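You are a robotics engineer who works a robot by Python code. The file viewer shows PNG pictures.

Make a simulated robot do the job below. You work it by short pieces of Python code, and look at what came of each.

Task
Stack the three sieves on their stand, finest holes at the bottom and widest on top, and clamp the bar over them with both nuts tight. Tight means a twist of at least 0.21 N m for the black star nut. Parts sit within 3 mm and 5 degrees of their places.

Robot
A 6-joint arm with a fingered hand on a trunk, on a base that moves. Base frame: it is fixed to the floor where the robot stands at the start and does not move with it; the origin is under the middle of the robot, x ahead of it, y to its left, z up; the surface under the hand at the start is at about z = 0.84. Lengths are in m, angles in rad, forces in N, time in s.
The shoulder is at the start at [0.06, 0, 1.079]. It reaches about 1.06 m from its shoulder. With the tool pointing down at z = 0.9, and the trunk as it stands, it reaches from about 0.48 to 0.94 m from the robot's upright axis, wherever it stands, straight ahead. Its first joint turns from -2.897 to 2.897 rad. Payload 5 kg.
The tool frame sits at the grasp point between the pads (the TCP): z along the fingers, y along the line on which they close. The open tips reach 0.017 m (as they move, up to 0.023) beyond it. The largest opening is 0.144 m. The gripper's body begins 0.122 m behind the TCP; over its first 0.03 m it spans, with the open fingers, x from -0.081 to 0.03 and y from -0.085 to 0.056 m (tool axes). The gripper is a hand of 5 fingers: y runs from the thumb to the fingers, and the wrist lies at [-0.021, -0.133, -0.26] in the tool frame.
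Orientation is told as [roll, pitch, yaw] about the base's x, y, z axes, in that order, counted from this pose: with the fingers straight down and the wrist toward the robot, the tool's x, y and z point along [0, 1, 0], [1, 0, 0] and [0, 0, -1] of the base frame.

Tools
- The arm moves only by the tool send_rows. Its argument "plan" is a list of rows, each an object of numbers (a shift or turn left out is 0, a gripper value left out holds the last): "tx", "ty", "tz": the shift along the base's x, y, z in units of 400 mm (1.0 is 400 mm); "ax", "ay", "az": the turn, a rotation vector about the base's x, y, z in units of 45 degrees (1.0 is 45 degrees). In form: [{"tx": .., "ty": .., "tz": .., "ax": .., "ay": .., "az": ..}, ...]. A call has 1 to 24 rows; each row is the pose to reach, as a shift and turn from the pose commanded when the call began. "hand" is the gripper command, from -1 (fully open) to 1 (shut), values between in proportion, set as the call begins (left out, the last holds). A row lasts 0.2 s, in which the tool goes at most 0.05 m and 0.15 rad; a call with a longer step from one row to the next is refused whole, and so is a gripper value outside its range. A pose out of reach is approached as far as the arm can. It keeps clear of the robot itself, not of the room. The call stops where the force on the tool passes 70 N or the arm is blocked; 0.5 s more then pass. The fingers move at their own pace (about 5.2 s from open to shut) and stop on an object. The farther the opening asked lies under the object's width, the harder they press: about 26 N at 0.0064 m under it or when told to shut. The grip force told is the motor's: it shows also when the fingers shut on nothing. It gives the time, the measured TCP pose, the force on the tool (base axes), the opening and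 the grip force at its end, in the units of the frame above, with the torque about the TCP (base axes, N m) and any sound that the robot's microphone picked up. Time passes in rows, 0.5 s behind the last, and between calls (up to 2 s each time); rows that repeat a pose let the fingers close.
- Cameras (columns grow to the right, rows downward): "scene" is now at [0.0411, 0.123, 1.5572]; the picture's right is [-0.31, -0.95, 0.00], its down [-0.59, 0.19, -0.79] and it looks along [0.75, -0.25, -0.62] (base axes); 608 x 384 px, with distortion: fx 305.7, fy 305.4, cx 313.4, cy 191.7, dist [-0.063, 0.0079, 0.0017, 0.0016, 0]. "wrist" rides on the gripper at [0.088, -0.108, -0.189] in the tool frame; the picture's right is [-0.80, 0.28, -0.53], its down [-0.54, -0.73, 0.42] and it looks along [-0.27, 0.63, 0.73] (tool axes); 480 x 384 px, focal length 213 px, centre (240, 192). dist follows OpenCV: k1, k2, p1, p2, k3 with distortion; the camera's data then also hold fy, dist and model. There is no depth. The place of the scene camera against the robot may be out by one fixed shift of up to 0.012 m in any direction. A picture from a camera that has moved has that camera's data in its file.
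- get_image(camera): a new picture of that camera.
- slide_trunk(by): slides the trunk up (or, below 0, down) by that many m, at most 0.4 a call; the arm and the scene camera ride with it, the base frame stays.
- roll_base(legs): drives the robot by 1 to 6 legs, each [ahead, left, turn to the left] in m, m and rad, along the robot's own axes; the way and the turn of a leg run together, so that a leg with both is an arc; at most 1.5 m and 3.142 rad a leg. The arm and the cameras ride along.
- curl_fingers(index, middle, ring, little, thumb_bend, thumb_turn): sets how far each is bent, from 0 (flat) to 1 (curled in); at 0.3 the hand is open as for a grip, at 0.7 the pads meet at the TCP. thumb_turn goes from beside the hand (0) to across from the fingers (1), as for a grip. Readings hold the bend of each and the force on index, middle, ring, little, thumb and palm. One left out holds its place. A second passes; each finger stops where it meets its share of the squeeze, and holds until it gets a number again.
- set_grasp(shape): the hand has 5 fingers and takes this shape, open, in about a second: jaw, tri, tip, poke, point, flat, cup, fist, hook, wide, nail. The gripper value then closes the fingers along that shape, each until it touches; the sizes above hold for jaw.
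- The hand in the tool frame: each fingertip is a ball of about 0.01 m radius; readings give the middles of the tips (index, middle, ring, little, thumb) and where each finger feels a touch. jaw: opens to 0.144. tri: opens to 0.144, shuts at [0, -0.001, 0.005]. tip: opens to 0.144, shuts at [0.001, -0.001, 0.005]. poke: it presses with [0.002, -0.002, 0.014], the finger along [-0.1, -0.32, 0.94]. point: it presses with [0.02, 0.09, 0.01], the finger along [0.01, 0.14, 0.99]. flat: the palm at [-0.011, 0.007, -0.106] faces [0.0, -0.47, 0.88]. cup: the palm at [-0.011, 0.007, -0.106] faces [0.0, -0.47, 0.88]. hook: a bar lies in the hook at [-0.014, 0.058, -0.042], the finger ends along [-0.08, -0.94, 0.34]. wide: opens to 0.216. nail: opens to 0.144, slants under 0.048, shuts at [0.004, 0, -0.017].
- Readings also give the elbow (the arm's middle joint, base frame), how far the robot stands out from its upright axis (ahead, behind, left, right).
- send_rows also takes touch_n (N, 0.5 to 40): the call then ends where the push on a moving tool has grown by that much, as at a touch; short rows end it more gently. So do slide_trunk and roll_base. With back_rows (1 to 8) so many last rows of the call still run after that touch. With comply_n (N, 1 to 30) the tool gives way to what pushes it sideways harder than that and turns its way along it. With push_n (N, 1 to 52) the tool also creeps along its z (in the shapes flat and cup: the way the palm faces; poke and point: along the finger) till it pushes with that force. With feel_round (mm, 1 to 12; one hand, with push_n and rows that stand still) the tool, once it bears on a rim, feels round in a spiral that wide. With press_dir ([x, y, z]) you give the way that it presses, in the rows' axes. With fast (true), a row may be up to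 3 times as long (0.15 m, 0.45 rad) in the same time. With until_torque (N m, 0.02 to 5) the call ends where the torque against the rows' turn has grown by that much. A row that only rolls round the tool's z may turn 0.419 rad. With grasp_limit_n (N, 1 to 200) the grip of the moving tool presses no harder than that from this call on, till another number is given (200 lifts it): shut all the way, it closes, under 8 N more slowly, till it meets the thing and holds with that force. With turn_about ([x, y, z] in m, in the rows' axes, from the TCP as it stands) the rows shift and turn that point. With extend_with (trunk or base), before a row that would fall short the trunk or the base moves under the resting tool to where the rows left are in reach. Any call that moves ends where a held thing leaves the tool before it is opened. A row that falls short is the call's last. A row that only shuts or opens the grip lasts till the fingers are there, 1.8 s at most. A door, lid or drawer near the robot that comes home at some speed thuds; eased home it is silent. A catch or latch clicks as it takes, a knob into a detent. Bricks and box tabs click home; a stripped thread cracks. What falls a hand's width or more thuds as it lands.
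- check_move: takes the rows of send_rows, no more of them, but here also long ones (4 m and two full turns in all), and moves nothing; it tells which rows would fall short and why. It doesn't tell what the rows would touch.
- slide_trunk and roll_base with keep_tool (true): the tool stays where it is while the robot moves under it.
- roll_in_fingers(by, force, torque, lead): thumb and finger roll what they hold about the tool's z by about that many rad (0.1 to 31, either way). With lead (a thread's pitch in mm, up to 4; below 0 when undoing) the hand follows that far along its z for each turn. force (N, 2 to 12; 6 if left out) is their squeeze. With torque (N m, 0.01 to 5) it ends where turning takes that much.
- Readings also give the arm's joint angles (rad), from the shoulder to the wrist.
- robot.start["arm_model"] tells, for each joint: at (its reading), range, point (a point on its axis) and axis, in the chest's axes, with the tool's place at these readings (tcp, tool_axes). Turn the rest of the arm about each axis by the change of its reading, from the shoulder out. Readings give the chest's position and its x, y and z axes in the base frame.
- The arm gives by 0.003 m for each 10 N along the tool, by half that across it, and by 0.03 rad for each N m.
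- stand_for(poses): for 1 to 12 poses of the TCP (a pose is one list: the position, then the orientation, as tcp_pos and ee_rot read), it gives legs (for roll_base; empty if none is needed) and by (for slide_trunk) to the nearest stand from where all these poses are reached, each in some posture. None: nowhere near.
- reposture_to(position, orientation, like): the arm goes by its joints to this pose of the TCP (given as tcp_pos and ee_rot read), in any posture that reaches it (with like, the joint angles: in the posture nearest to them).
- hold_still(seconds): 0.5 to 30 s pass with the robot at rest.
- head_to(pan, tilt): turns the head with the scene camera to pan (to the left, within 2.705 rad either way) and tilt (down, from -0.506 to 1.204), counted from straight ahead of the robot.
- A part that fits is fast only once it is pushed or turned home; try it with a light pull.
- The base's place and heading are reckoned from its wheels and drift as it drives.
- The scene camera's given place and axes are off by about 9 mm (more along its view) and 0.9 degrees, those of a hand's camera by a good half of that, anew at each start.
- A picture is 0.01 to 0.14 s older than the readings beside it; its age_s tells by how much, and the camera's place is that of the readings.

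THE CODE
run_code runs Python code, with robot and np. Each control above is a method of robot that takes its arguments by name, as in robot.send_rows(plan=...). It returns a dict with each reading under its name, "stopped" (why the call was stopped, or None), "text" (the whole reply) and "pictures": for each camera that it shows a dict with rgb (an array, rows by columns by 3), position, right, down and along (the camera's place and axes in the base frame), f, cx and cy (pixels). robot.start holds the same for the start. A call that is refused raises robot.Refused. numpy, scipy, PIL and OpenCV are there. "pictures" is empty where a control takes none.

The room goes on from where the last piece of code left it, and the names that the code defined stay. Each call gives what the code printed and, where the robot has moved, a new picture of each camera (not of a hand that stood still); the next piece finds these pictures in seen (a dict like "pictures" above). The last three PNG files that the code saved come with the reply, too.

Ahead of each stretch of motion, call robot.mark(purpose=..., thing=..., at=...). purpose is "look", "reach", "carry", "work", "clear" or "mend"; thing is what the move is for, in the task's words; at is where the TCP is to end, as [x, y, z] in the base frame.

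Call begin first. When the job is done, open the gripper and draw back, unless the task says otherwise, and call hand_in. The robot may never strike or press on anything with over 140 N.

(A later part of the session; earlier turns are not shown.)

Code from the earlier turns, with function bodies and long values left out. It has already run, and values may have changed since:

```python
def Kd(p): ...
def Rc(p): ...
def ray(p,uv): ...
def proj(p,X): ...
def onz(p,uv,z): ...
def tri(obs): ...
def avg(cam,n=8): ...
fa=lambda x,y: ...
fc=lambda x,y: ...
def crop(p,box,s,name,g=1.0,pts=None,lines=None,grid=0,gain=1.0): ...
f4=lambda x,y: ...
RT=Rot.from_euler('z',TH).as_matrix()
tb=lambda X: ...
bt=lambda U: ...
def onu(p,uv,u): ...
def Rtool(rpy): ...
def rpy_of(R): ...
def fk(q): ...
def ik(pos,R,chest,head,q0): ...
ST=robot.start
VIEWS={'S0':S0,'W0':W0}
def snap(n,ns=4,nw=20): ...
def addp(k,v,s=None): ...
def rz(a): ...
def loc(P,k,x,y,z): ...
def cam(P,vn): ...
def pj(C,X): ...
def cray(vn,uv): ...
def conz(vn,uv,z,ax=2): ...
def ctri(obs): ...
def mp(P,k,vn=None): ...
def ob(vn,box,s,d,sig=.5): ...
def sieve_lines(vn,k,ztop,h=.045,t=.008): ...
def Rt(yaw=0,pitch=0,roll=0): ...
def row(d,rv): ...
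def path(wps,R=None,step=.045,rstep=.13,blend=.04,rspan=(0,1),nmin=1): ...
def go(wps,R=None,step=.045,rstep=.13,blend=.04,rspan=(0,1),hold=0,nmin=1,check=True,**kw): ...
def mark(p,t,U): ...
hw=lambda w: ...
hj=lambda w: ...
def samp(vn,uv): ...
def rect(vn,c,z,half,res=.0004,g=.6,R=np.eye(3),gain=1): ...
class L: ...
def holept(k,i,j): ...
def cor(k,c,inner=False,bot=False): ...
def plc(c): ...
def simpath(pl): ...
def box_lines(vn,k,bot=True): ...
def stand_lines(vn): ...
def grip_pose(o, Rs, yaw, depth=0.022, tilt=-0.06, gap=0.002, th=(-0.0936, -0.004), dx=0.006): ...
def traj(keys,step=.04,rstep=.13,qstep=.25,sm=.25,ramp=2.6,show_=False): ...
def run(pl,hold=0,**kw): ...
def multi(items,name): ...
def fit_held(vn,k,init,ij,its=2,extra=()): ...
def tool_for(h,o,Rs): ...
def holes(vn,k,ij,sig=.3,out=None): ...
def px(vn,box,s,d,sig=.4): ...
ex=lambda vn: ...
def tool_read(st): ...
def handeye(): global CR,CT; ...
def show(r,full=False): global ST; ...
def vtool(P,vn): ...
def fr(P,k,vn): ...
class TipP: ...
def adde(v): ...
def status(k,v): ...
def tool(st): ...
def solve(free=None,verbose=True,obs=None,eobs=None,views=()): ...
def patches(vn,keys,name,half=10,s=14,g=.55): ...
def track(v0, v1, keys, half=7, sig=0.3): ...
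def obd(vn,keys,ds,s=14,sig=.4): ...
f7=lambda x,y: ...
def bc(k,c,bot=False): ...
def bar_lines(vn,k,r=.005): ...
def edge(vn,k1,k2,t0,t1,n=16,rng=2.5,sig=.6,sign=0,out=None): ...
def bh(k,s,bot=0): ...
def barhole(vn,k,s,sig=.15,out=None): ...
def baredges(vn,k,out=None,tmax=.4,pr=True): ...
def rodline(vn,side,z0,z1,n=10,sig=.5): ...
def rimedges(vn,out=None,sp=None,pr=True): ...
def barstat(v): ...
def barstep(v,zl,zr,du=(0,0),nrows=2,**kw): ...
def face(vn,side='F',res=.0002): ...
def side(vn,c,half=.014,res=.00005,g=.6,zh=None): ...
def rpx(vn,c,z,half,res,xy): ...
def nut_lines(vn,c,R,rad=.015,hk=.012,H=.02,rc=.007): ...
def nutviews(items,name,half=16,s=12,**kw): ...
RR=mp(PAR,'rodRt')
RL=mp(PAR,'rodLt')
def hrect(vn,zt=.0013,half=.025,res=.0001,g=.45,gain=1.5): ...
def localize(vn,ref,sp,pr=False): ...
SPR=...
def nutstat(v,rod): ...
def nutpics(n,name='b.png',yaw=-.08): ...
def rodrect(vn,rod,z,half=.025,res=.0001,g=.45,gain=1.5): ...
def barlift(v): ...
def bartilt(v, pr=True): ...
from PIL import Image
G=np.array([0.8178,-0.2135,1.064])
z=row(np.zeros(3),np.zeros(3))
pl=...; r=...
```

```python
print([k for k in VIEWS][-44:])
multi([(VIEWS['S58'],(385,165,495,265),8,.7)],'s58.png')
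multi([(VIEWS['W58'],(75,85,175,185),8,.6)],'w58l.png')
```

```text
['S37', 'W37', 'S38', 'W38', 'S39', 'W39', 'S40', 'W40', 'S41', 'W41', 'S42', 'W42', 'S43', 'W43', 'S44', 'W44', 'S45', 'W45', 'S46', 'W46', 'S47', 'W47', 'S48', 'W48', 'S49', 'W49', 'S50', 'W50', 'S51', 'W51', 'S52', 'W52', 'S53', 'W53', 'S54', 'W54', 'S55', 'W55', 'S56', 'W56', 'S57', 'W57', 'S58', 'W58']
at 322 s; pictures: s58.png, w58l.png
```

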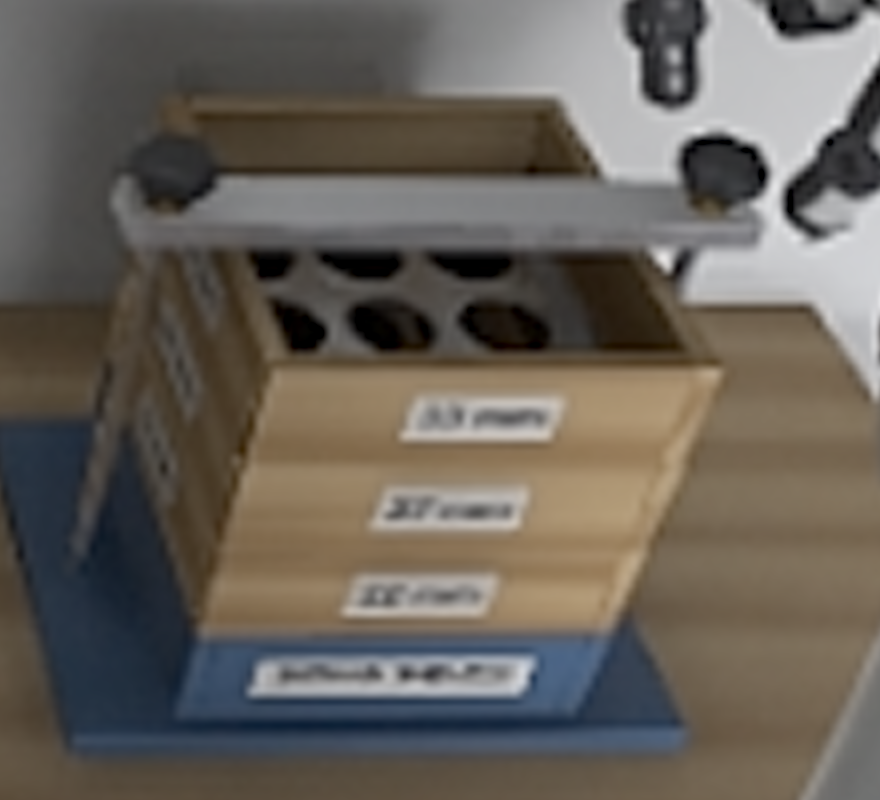

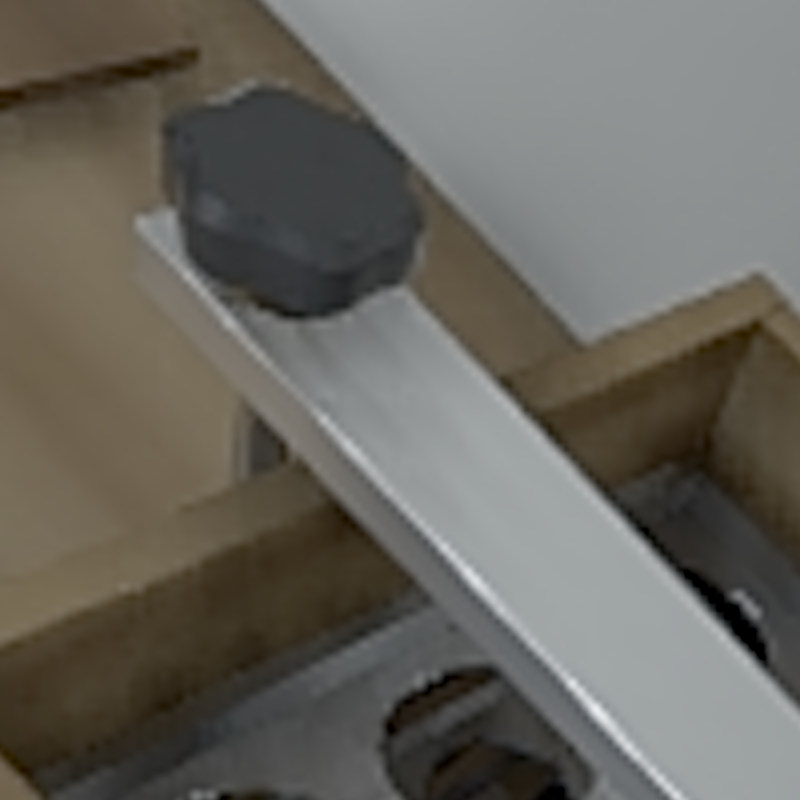

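```python
for k in range(39,59):
    st=VIEWS['W%d'%k]['st'];print(k,st.get('clock'),tb(st['tcp_pos']).round(4),np.round(st['chest position'],4),st.get('fingers rolled'))
```

```text
39 110.4 [ 0.8168 -0.2165  1.0709] [0.1873 0.0519 1.0789] None
40 111.7 [ 0.8165 -0.2134  1.0678] [0.1873 0.052  1.0789] None
41 113.8 [ 0.8165 -0.2133  1.0576] [0.1873 0.0517 1.0788] None
42 134.3 [ 0.8167 -0.2127  1.0569] [0.1873 0.0519 1.0789] 6.301
43 172.5 [ 0.8162 -0.2131  1.054 ] [0.1873 0.0519 1.0789] 12.619
44 200.9 [ 0.8214 -0.2114  1.0566] [0.1872 0.052  1.0789] -2.897
45 206.7 [0.8879 0.5723 0.9059] [0.1885 0.0533 1.0788] None
46 208.7 [0.8907 0.5695 0.8697] [0.1885 0.0533 1.0788] None
47 210.3 [0.8903 0.5714 0.8683] [0.1885 0.0533 1.0788] None
48 211.6 [0.886  0.5643 0.9081] [0.1885 0.0533 1.0787] None
49 216.4 [ 0.8178 -0.0191  1.0714] [0.1888 0.0523 1.0791] None
50 217.0 [ 0.8156 -0.0228  1.0665] [0.1888 0.0522 1.0791] None
51 219.2 [ 0.8177 -0.0228  1.0572] [0.1888 0.0522 1.0791] None
52 264.9 [ 0.8166 -0.0219  1.0543] [0.1888 0.0522 1.0791] 15.691
53 287.9 [ 0.8175 -0.0229  1.0537] [0.1888 0.0522 1.0791] 5.027
54 287.9 [ 0.8175 -0.0229  1.0537] [0.1888 0.0522 1.0791] 5.027
55 310.8 [ 0.8182 -0.023   1.0523] [0.1888 0.0522 1.0791] 5.009
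56 312.5 [ 0.8184 -0.0225  1.0523] [0.1888 0.0522 1.0791] None
57 317.9 [ 0.8162 -0.023   1.0526] [0.1887 0.0523 1.0791] None
58 322.0 [ 0.8196 -0.2147  1.0643] [0.1887 0.0519 1.0798] None
at 322 s; pictures: none, as the robot has not moved
```

```python
ims=[]
for v in ['W39','W44','W43','W58']:
    b=rect(v,(0.8176,-0.118),1.0335,.12,res=.00016,g=.6)
    n=len(b)//2;b=b[n-160:n+180].copy();b[160,::8]=[255,0,0]
    for j in (160-75,160+75): b[j,::12]=[0,255,0]
    ims.append(b)
Image.fromarray(np.vstack(ims)).save('cmp.png')
multi([(VIEWS['S39'],(390,170,490,210),12,.7)],'sa.png')
multi([(VIEWS['S58'],(390,170,490,210),12,.7)],'sb.png')
```

```text
at 322 s; pictures: cmp.png, sa.png, sb.png
```

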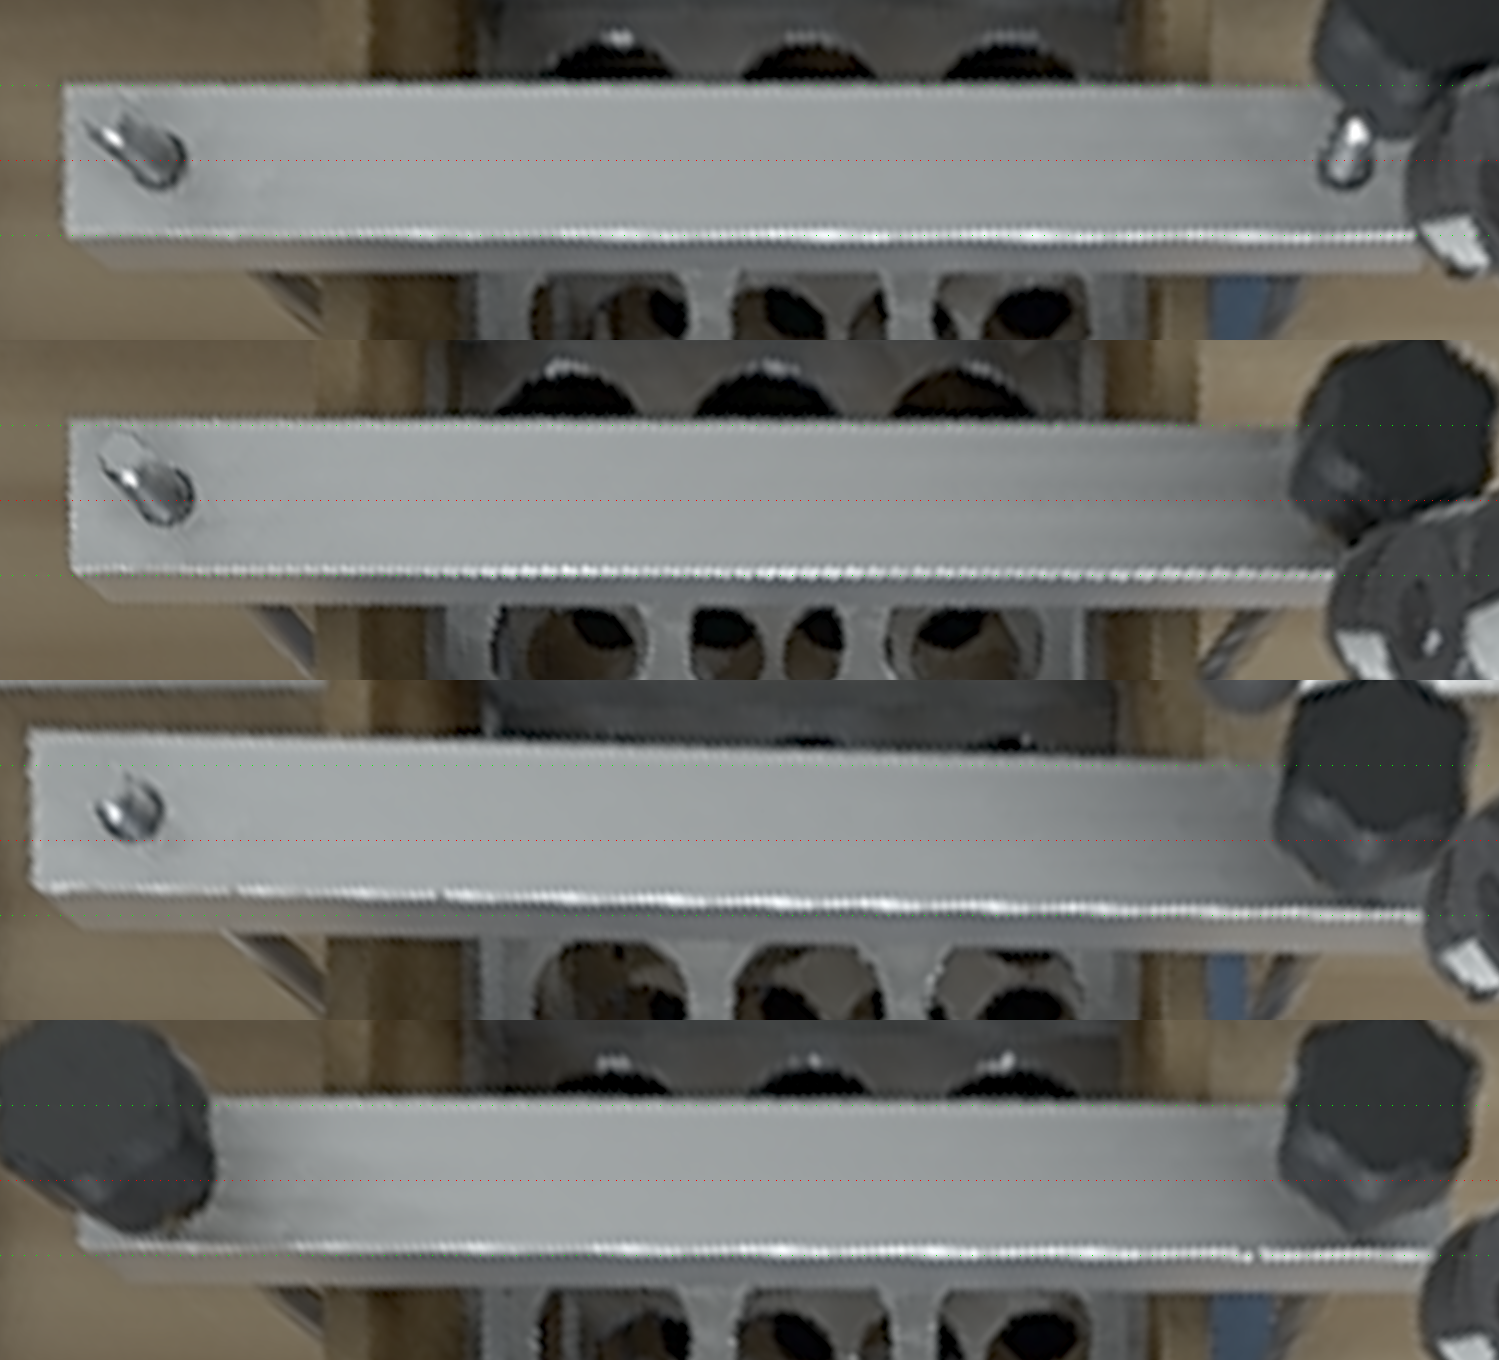

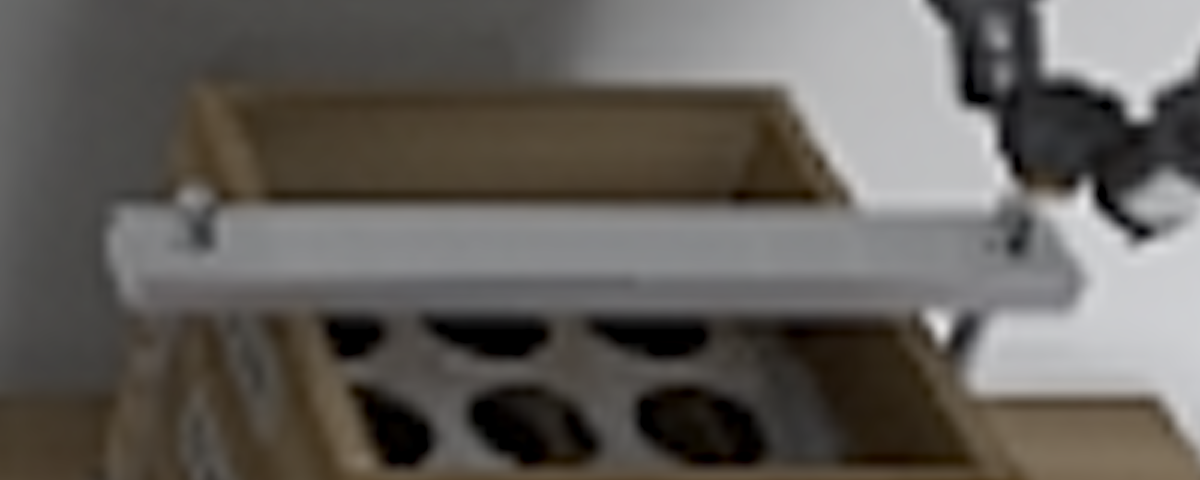

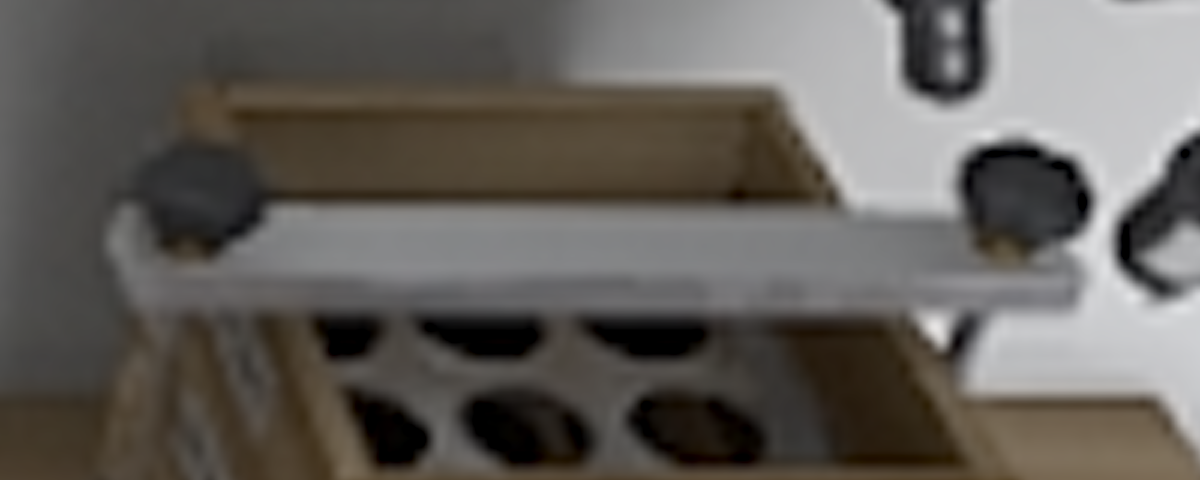

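```python
pl=[row(np.array([-0.0017,0.002,-0.004]),np.zeros(3)),row(np.array([-0.002,0.0024,-0.009]),np.zeros(3)),row(np.array([-0.002,0.0024,-0.0112]),np.zeros(3))]
r=robot.send_rows(plan=pl,hand=hj(.036));show(r)
S,W=snap(59);localize('W59','W39',SPR);nutstat('W59',RR)
a=np.hstack([rodrect('W59',RR,1.054,half=.035),rodrect('W55',RL,1.054,half=.035)])
Image.fromarray(a).save('rr.png')
multi([(W,(205,195,285,285),8,.5),(VIEWS['W56'],(205,195,285,285),8,.5)],'w59z.png')
```

```text
t 323.1 stop None tcp [ 0.8179 -0.2126  1.0518] rpy [0.0026 0.0002 0.3022] (read [ 0.8182 -0.2113  1.0525] ) F [-0.6  0.6  0.5] M [-0.03 -0.   -0.01] w 0.0365 ff 0.1 [0.0, 0.0, 0.0, 0.0, 0.1, 0.1]
   > joints allow a turn about the tool's z of: [2.618, -0.698]
loc 16 [ 0.001  -0.0019  0.0006  0.0044  0.0009 -0.0022]
tool [ 0.8186 -0.214   1.0521] [ 0.007  -0.0003  0.3   ] nut bottom - rod top (mm) [  0.29   0.05 -11.98]
at 323 s; pictures: scene, wrist, rr.png, w59z.png
```

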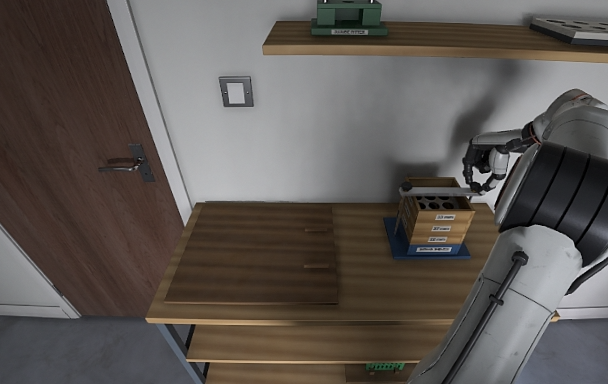

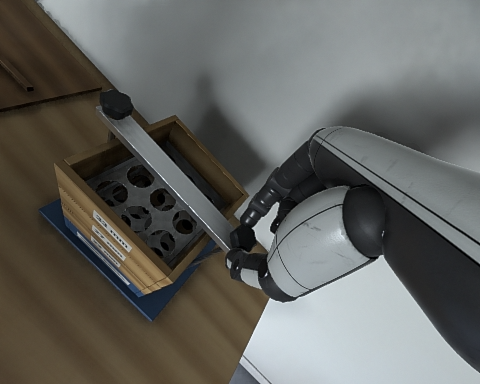

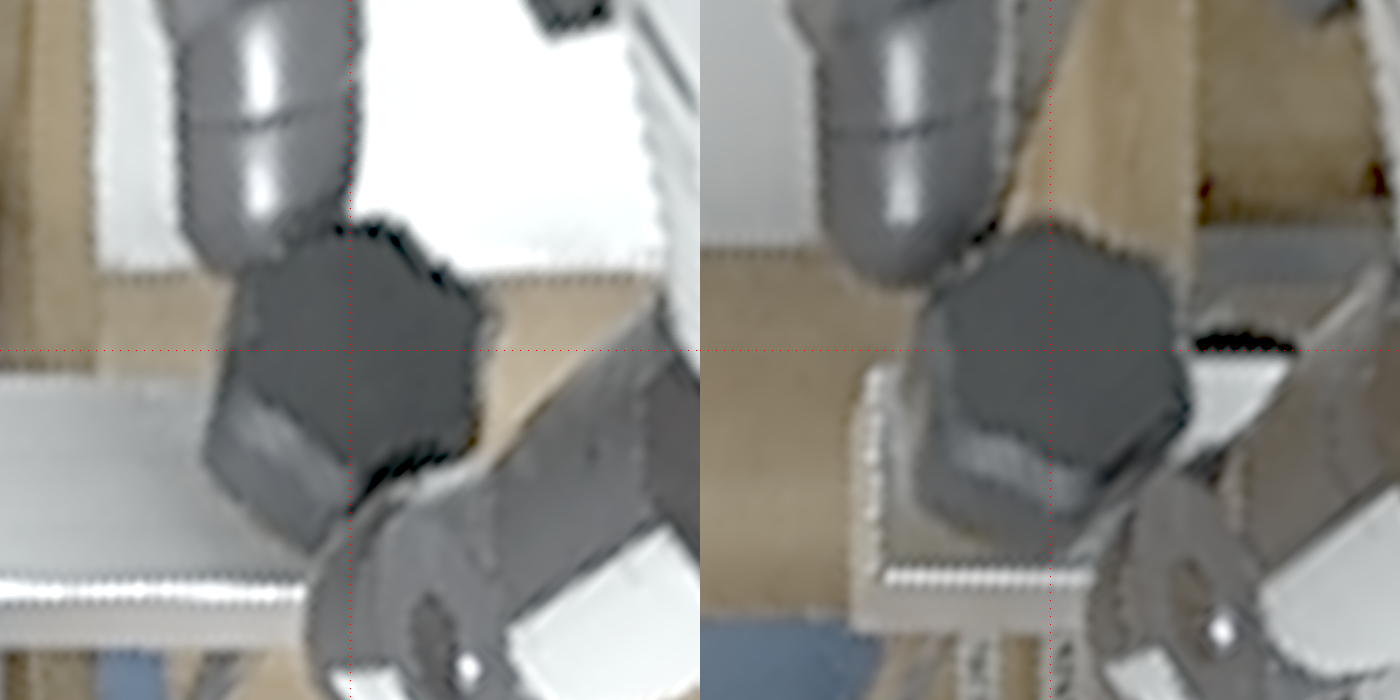

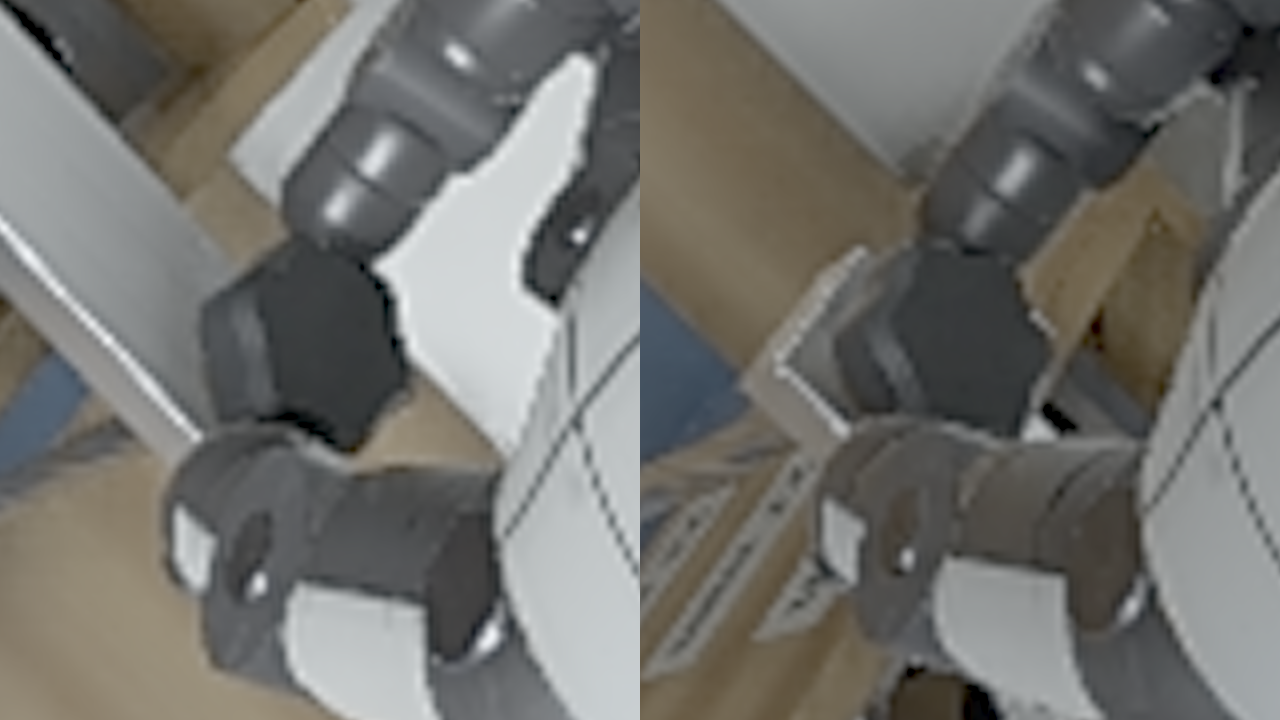

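```python
mark('work','first star nut',[0.818,-0.2134,1.0525])
r=robot.send_rows(plan=[z],hand=1.0,grasp_limit_n=25);show(r,True)
p,R=tool(ST)
_=traj([(p,Rt(-0.6,0,0))])
pl=[row(np.zeros(3),np.array([0,0,-0.037*(i+1)])) for i in range(24)]
print(robot.check_move(plan=pl)['text'])
```

```text
t 324.4 stop None tcp [ 0.8174 -0.2131  1.0521] rpy [ 0.0017 -0.002   0.2984] (read [ 0.8183 -0.2114  1.0526] ) F [ 1.2 -1.3 -0.4] M [-0.04 -0.06 -0.06] w 0.0238 ff 24.9 [22.8, 0.1, 0.0, 0.0, 21.2, 0.0]
   > clock: 324.4
   > tcp_pos: [0.7073, -0.4627, 1.0526]
   > ee_rot: [0.003, 0.001, -0.027]
   > contact_force: [0.7, -1.6, -0.4]
   > mean force: [0.82, -0.04, 0.09]
   > moment: [-0.06, -0.04, -0.06]
   > grip_width: 0.0238
   > finger_force: 24.9
   > shape: tip
   > bend: [0.63, 0.97, 0.99, 1.0, 0.63, 1.0]
   > finger forces: [22.8, 0.1, 0.0, 0.0, 21.2, 0.0]
   > fingertips: [[0.0007, 0.0205, 0.0059], [-0.0126, -0.0062, -0.0762], [-0.0349, -0.0097, -0.0866], [-0.0509, -0.011, -0.0943], [-0.0008, -0.0237, 0.0032]]
   > touch: [[0.0012, 0.0153, 0.0065], -, -, -, [-0.0006, -0.0156, 0.0035]]
   > joint angles: [1.023, 0.534, 0.0, 1.253, 0.276, 1.244, -1.571]
   > elbow: [0.3597, -0.1277, 1.3639]
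   > joints allow a turn about the tool's z of: [2.618, -0.698]
   > trunk travel left (down, up): [-0.488, 0.102]
   > robot x, y, heading: [0.1881, 0.0527, 0.002]
   > stands out: [0.58, 0.319, 0.319, 0.605]
   > chest position: [0.1889, 0.0517, 1.0798]
   > chest axes: [[1.0, 0.0003, -0.0008], [-0.0003, 1.0, 0.0013], [0.0008, -0.0013, 1.0]]
   > head pan, tilt: [-0.319, 0.665]
rows 9 ikerr 0.0 shelf 0.101 qmin [ 0.86  0.33  0.    1.25 -0.25  0.71 -1.57] qmax [ 1.03  0.54  0.    1.55  0.29  1.24 -0.08]
every row is in reach
fingertips at the last pose, as now bent (base frame): [[0.719, -0.479, 1.047], [0.693, -0.464, 1.129], [0.672, -0.475, 1.139], [0.659, -0.484, 1.148], [0.692, -0.444, 1.049]]
at 324 s; pictures: scene, wrist
```

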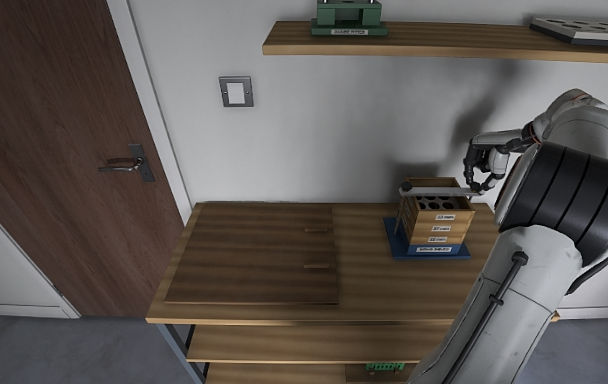

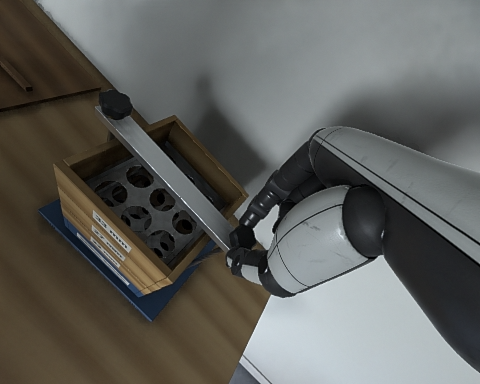

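```python
S,W=snap(60)
r=robot.send_rows(plan=pl,until_torque=0.32);show(r,True)
S,W=snap(61)
a=np.hstack([rodrect('W60',RR,1.054),rodrect('W61',RR,1.054)])
Image.fromarray(a.astype(np.uint8)).save('rr.png')
multi([(VIEWS['W60'],(205,195,285,285),8,.5),(W,(205,195,285,285),8,.5)],'w61z.png')
```

```text
t 329.5 stop None tcp [ 0.8171 -0.2129  1.0524] rpy [ 0.0038 -0.0036 -0.5785] (read [ 0.8182 -0.2115  1.0528] ) F [ 0.4 -1.  -0.5] M [-0.02 -0.03  0.16] w 0.0221 ff 24.8 [23.8, 0.0, 0.0, 0.0, 23.1, 0.0]
   > clock: 329.5
   > tcp_pos: [0.7072, -0.4627, 1.0528]
   > ee_rot: [0.003, -0.003, -0.903]
   > contact_force: [0.0, -1.1, -0.5]
   > moment: [-0.03, -0.02, 0.16]
   > grip_width: 0.0221
   > finger_force: 24.8
   > shape: tip
   > bend: [0.63, 1.0, 1.0, 1.0, 0.64, 1.0]
   > finger forces: [23.8, 0.0, 0.0, 0.0, 23.1, 0.0]
   > fingertips: [[0.0014, 0.0205, 0.0068], [-0.0121, -0.0046, -0.084], [-0.0348, -0.0068, -0.0931], [-0.0533, -0.0075, -0.1003], [-0.0003, -0.0216, 0.0041]]
   > touch: [[0.0012, 0.0143, 0.006], -, -, -, [0.0, -0.0137, 0.0044]]
   > joint angles: [0.867, 0.328, 0.0, 1.555, -0.216, 0.709, -0.124]
   > elbow: [0.3423, -0.0639, 1.4025]
   > joints allow a turn about the tool's z of: [1.745, -1.571]
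   > trunk travel left (down, up): [-0.488, 0.102]
   > robot x, y, heading: [0.188, 0.0527, 0.002]
   > stands out: [0.577, 0.319, 0.319, 0.595]
   > chest position: [0.1887, 0.052, 1.0798]
   > chest axes: [[1.0, 0.0002, -0.0007], [-0.0002, 1.0, 0.001], [0.0007, -0.001, 1.0]]
   > head pan, tilt: [-0.319, 0.665]
at 330 s; pictures: scene, wrist, rr.png, w61z.png
```

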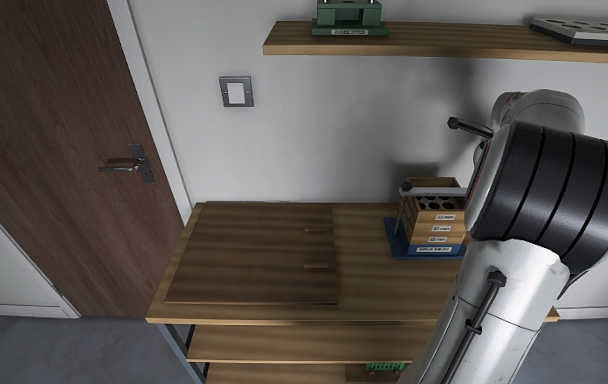

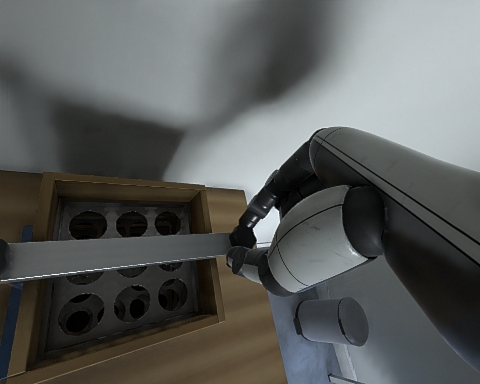

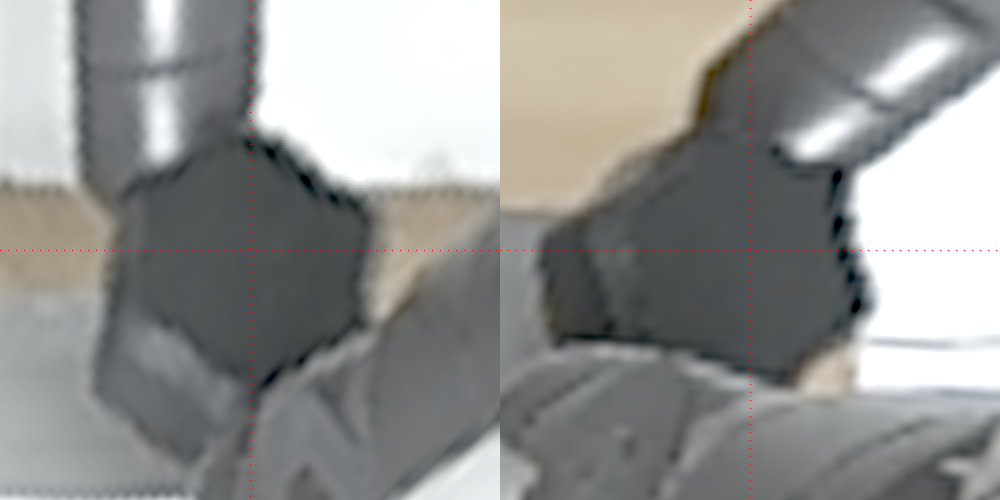

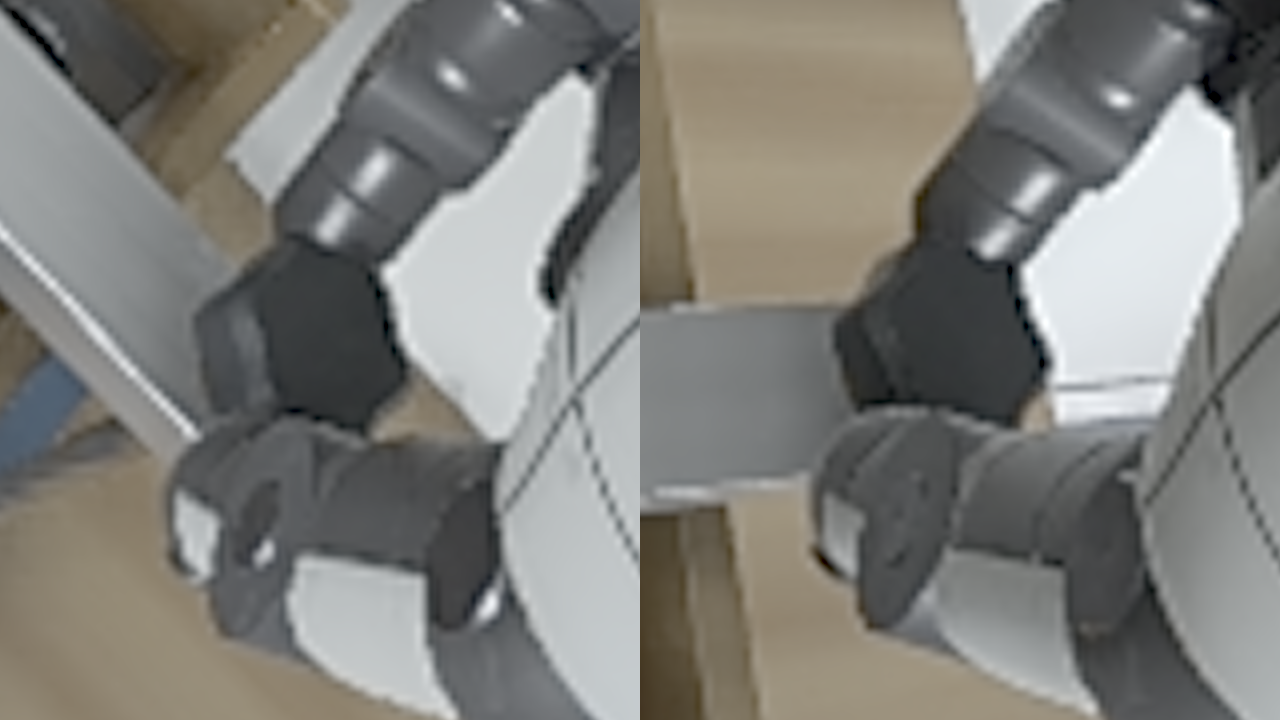

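```python
p,R=tool(ST)
for y in (-0.8,-1.0,-1.2,-1.4):
    _=traj([(p,Rt(y,0,0))])
    q,e,Pj=ik(bt(p),RT@Rt(y,0,0),np.array(ST['chest position']),0,np.array(ST['joint angles']))
    print(y,[tb(x).round(3) for x in Pj])
multi([(VIEWS['W56'],(205,195,285,285),8,.5),(VIEWS['W57'],(205,195,285,285),8,.5)],'w57z.png')
multi([(VIEWS['S61'],(380,20,608,270),4,.7)],'s61.png')
```

```text
rows 4 ikerr 0.0 shelf 0.095 qmin [ 0.81  0.33  0.    1.55 -0.51  0.7  -0.13] qmax [ 0.87  0.33  0.    1.56 -0.21  0.77  0.3 ]
-0.8 [array([0.219, 0.129, 0.908]), array([0.219, 0.129, 1.08 ]), array([0.249, 0.112, 1.18 ]), array([0.353, 0.057, 1.401]), array([ 0.474, -0.008,  1.398]), array([ 0.709, -0.132,  1.313]), array([ 0.738, -0.162,  1.257])]
rows 5 ikerr 0.0 shelf 0.089 qmin [ 0.77  0.33  0.    1.52 -0.71  0.7  -0.13] qmax [ 0.87  0.35  0.    1.56 -0.21  0.88  0.59]
-1.0 [array([0.219, 0.129, 0.908]), array([0.219, 0.129, 1.08 ]), array([0.252, 0.113, 1.18 ]), array([0.363, 0.06 , 1.398]), array([0.486, 0.002, 1.396]), array([ 0.727, -0.112,  1.313]), array([ 0.75 , -0.148,  1.257])]
rows 7 ikerr 0.0 shelf 0.087 qmin [ 0.73  0.33  0.    1.47 -0.87  0.7  -0.13] qmax [ 0.87  0.39  0.    1.56 -0.21  1.04  0.81]
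-1.2 [array([0.219, 0.129, 0.908]), array([0.219, 0.129, 1.08 ]), array([0.256, 0.113, 1.178]), array([0.377, 0.062, 1.392]), array([0.503, 0.008, 1.392]), array([ 0.749, -0.096,  1.313]), array([ 0.764, -0.136,  1.257])]
rows 9 ikerr 0.0 shelf 0.087 qmin [ 0.69  0.33  0.    1.39 -0.98  0.7  -0.13] qmax [ 0.87  0.45  0.    1.56 -0.21  1.22  0.95]
-1.4 [array([0.219, 0.129, 0.908]), array([0.219, 0.129, 1.08 ]), array([0.261, 0.112, 1.176]), array([0.394, 0.061, 1.382]), array([0.522, 0.012, 1.386]), array([ 0.773, -0.085,  1.313]), array([ 0.781, -0.127,  1.257])]
at 330 s; pictures: w57z.png, s61.png
```

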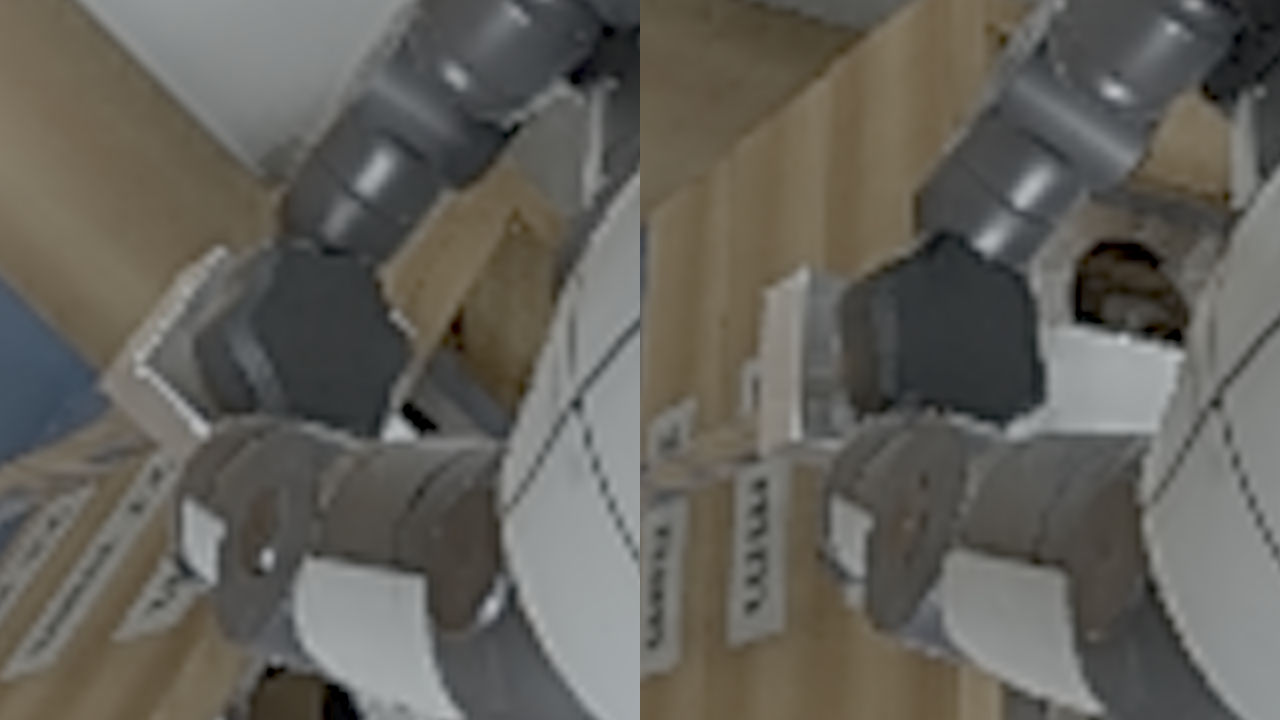

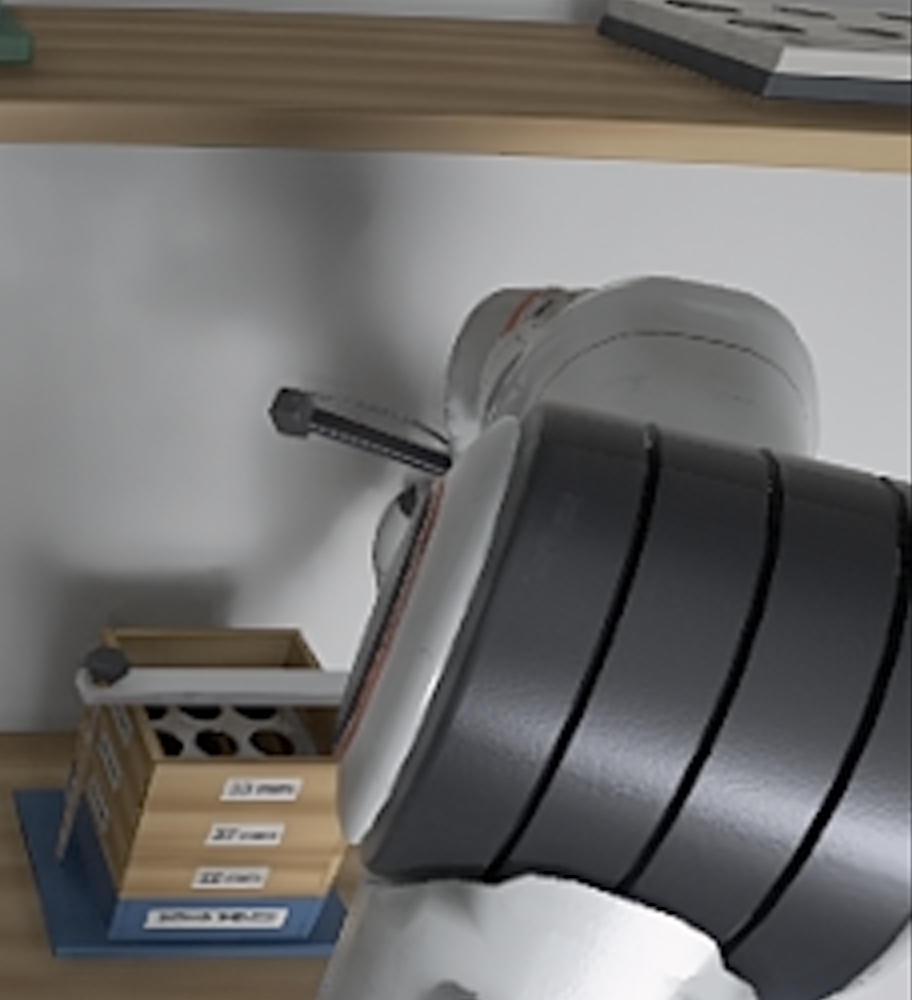

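```python
pl=[row(np.zeros(3),np.array([0,0,-0.04*(i+1)])) for i in range(15)]
c=robot.check_move(plan=pl)['text'];print(c);assert c.startswith('every row')
r=robot.send_rows(plan=pl,until_torque=0.18);show(r,True)
S,W=snap(62)
a=np.hstack([rodrect('W61',RR,1.054),rodrect('W62',RR,1.054)])
Image.fromarray(a.astype(np.uint8)).save('rr.png')
multi([(VIEWS['W61'],(205,195,285,285),8,.5),(W,(205,195,285,285),8,.5)],'w62z.png')
```

```text
every row is in reach
fingertips at the last pose, as now bent (base frame): [[0.708, -0.483, 1.047], [0.694, -0.458, 1.137], [0.671, -0.458, 1.146], [0.653, -0.458, 1.153], [0.705, -0.44, 1.049]]
t 333.0 stop None tcp [ 0.8166 -0.213   1.0525] rpy [-0.0026 -0.0055 -1.1775] (read [ 0.8182 -0.2115  1.0527] ) F [ 3.  -2.4  0. ] M [-0.05 -0.03  0.32] w 0.0219 ff 25.3 [26.5, 0.1, 0.0, 0.0, 24.2, 0.0]
   > clock: 333.0
   > tcp_pos: [0.7072, -0.4627, 1.0527]
   > ee_rot: [-0.002, -0.004, -1.505]
   > contact_force: [2.1, -3.2, 0.0]
   > moment: [-0.06, -0.01, 0.32]
   > grip_width: 0.0219
   > finger_force: 25.3
   > shape: tip
   > bend: [0.63, 1.0, 1.0, 1.0, 0.64, 1.0]
   > finger forces: [26.5, 0.1, 0.0, 0.0, 24.2, 0.0]
   > fingertips: [[0.0001, 0.0206, 0.0062], [-0.0121, -0.0046, -0.084], [-0.0348, -0.0068, -0.0931], [-0.0533, -0.0075, -0.1003], [-0.0009, -0.0222, 0.0044]]
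   > touch: [[-0.0005, 0.0157, 0.0063], -, -, -, [0.0009, -0.0139, 0.0043]]
   > joint angles: [0.728, 0.384, 0.0, 1.475, -0.862, 1.026, 0.791]
   > elbow: [0.3736, -0.0586, 1.3922]
   > joints allow a turn about the tool's z of: [1.222, -2.269]
   > trunk travel left (down, up): [-0.488, 0.102]
   > robot x, y, heading: [0.1881, 0.0527, 0.002]
   > stands out: [0.615, 0.319, 0.319, 0.576]
   > chest position: [0.1891, 0.0519, 1.0798]
   > chest axes: [[1.0, 0.0003, -0.001], [-0.0003, 1.0, 0.001], [0.001, -0.001, 1.0]]
   > head pan, tilt: [-0.319, 0.665]
at 333 s; pictures: scene, wrist, rr.png, w62z.png
```

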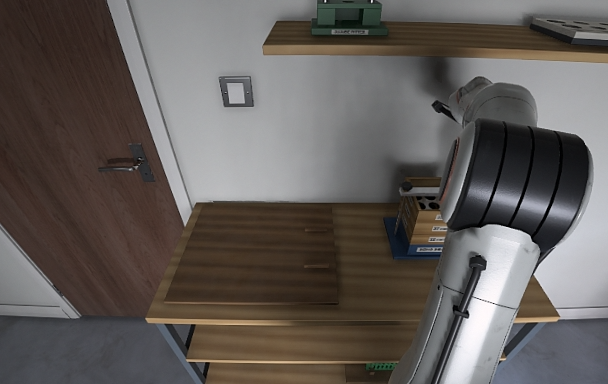

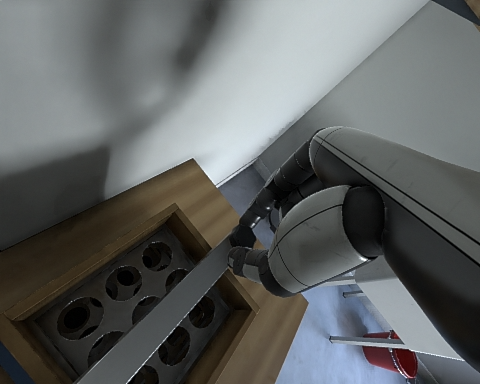

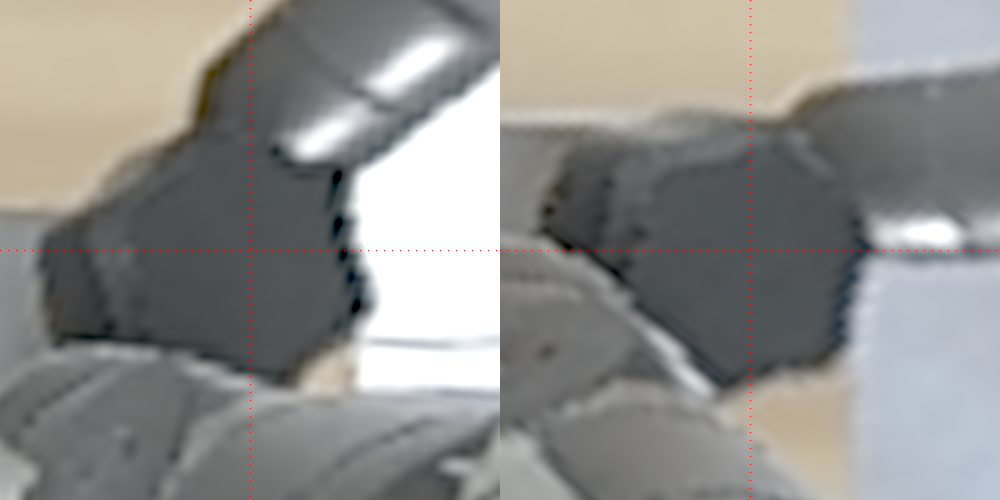

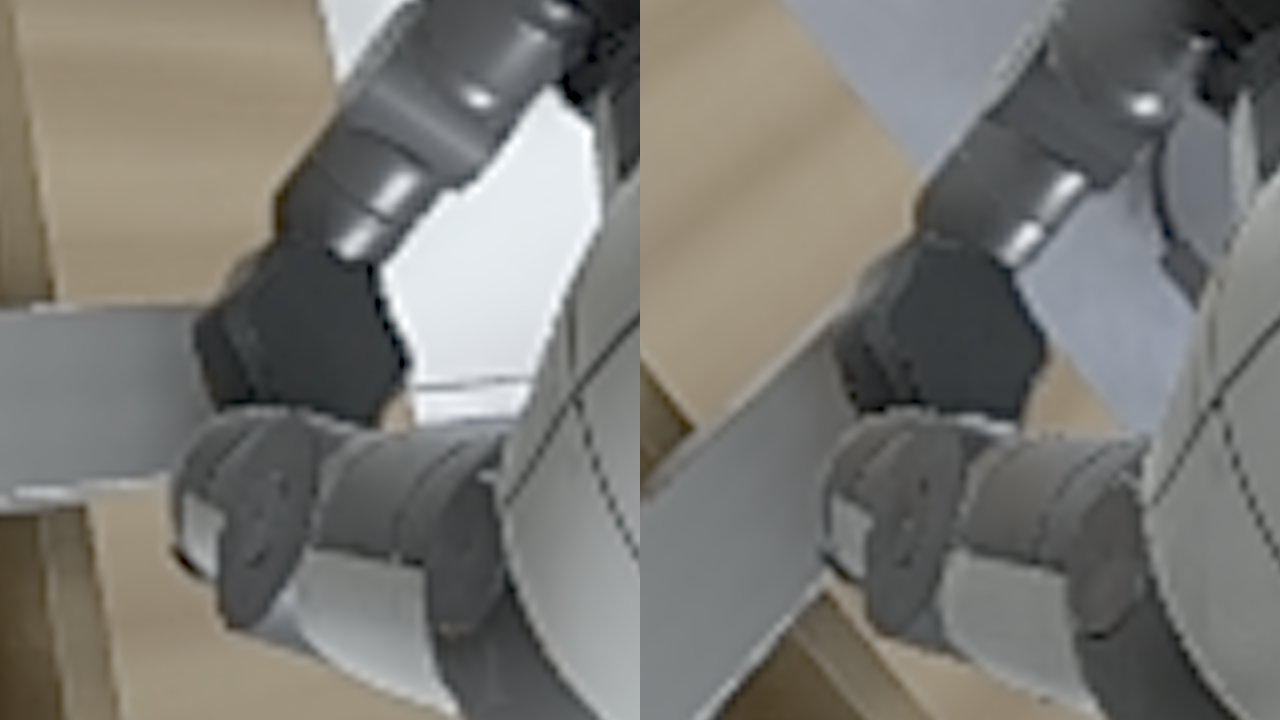

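```python
a=np.hstack([rodrect(v,RL,1.054,half=.02,res=.0001) for v in ['W55','W56','W57']])
b=np.hstack([rodrect(v,RL,1.054,half=.02,res=.0001) for v in ['W58','W59','W52']])
Image.fromarray(np.vstack([a,b])).save('rr.png')
```

```text
at 333 s; pictures: rr.png
```

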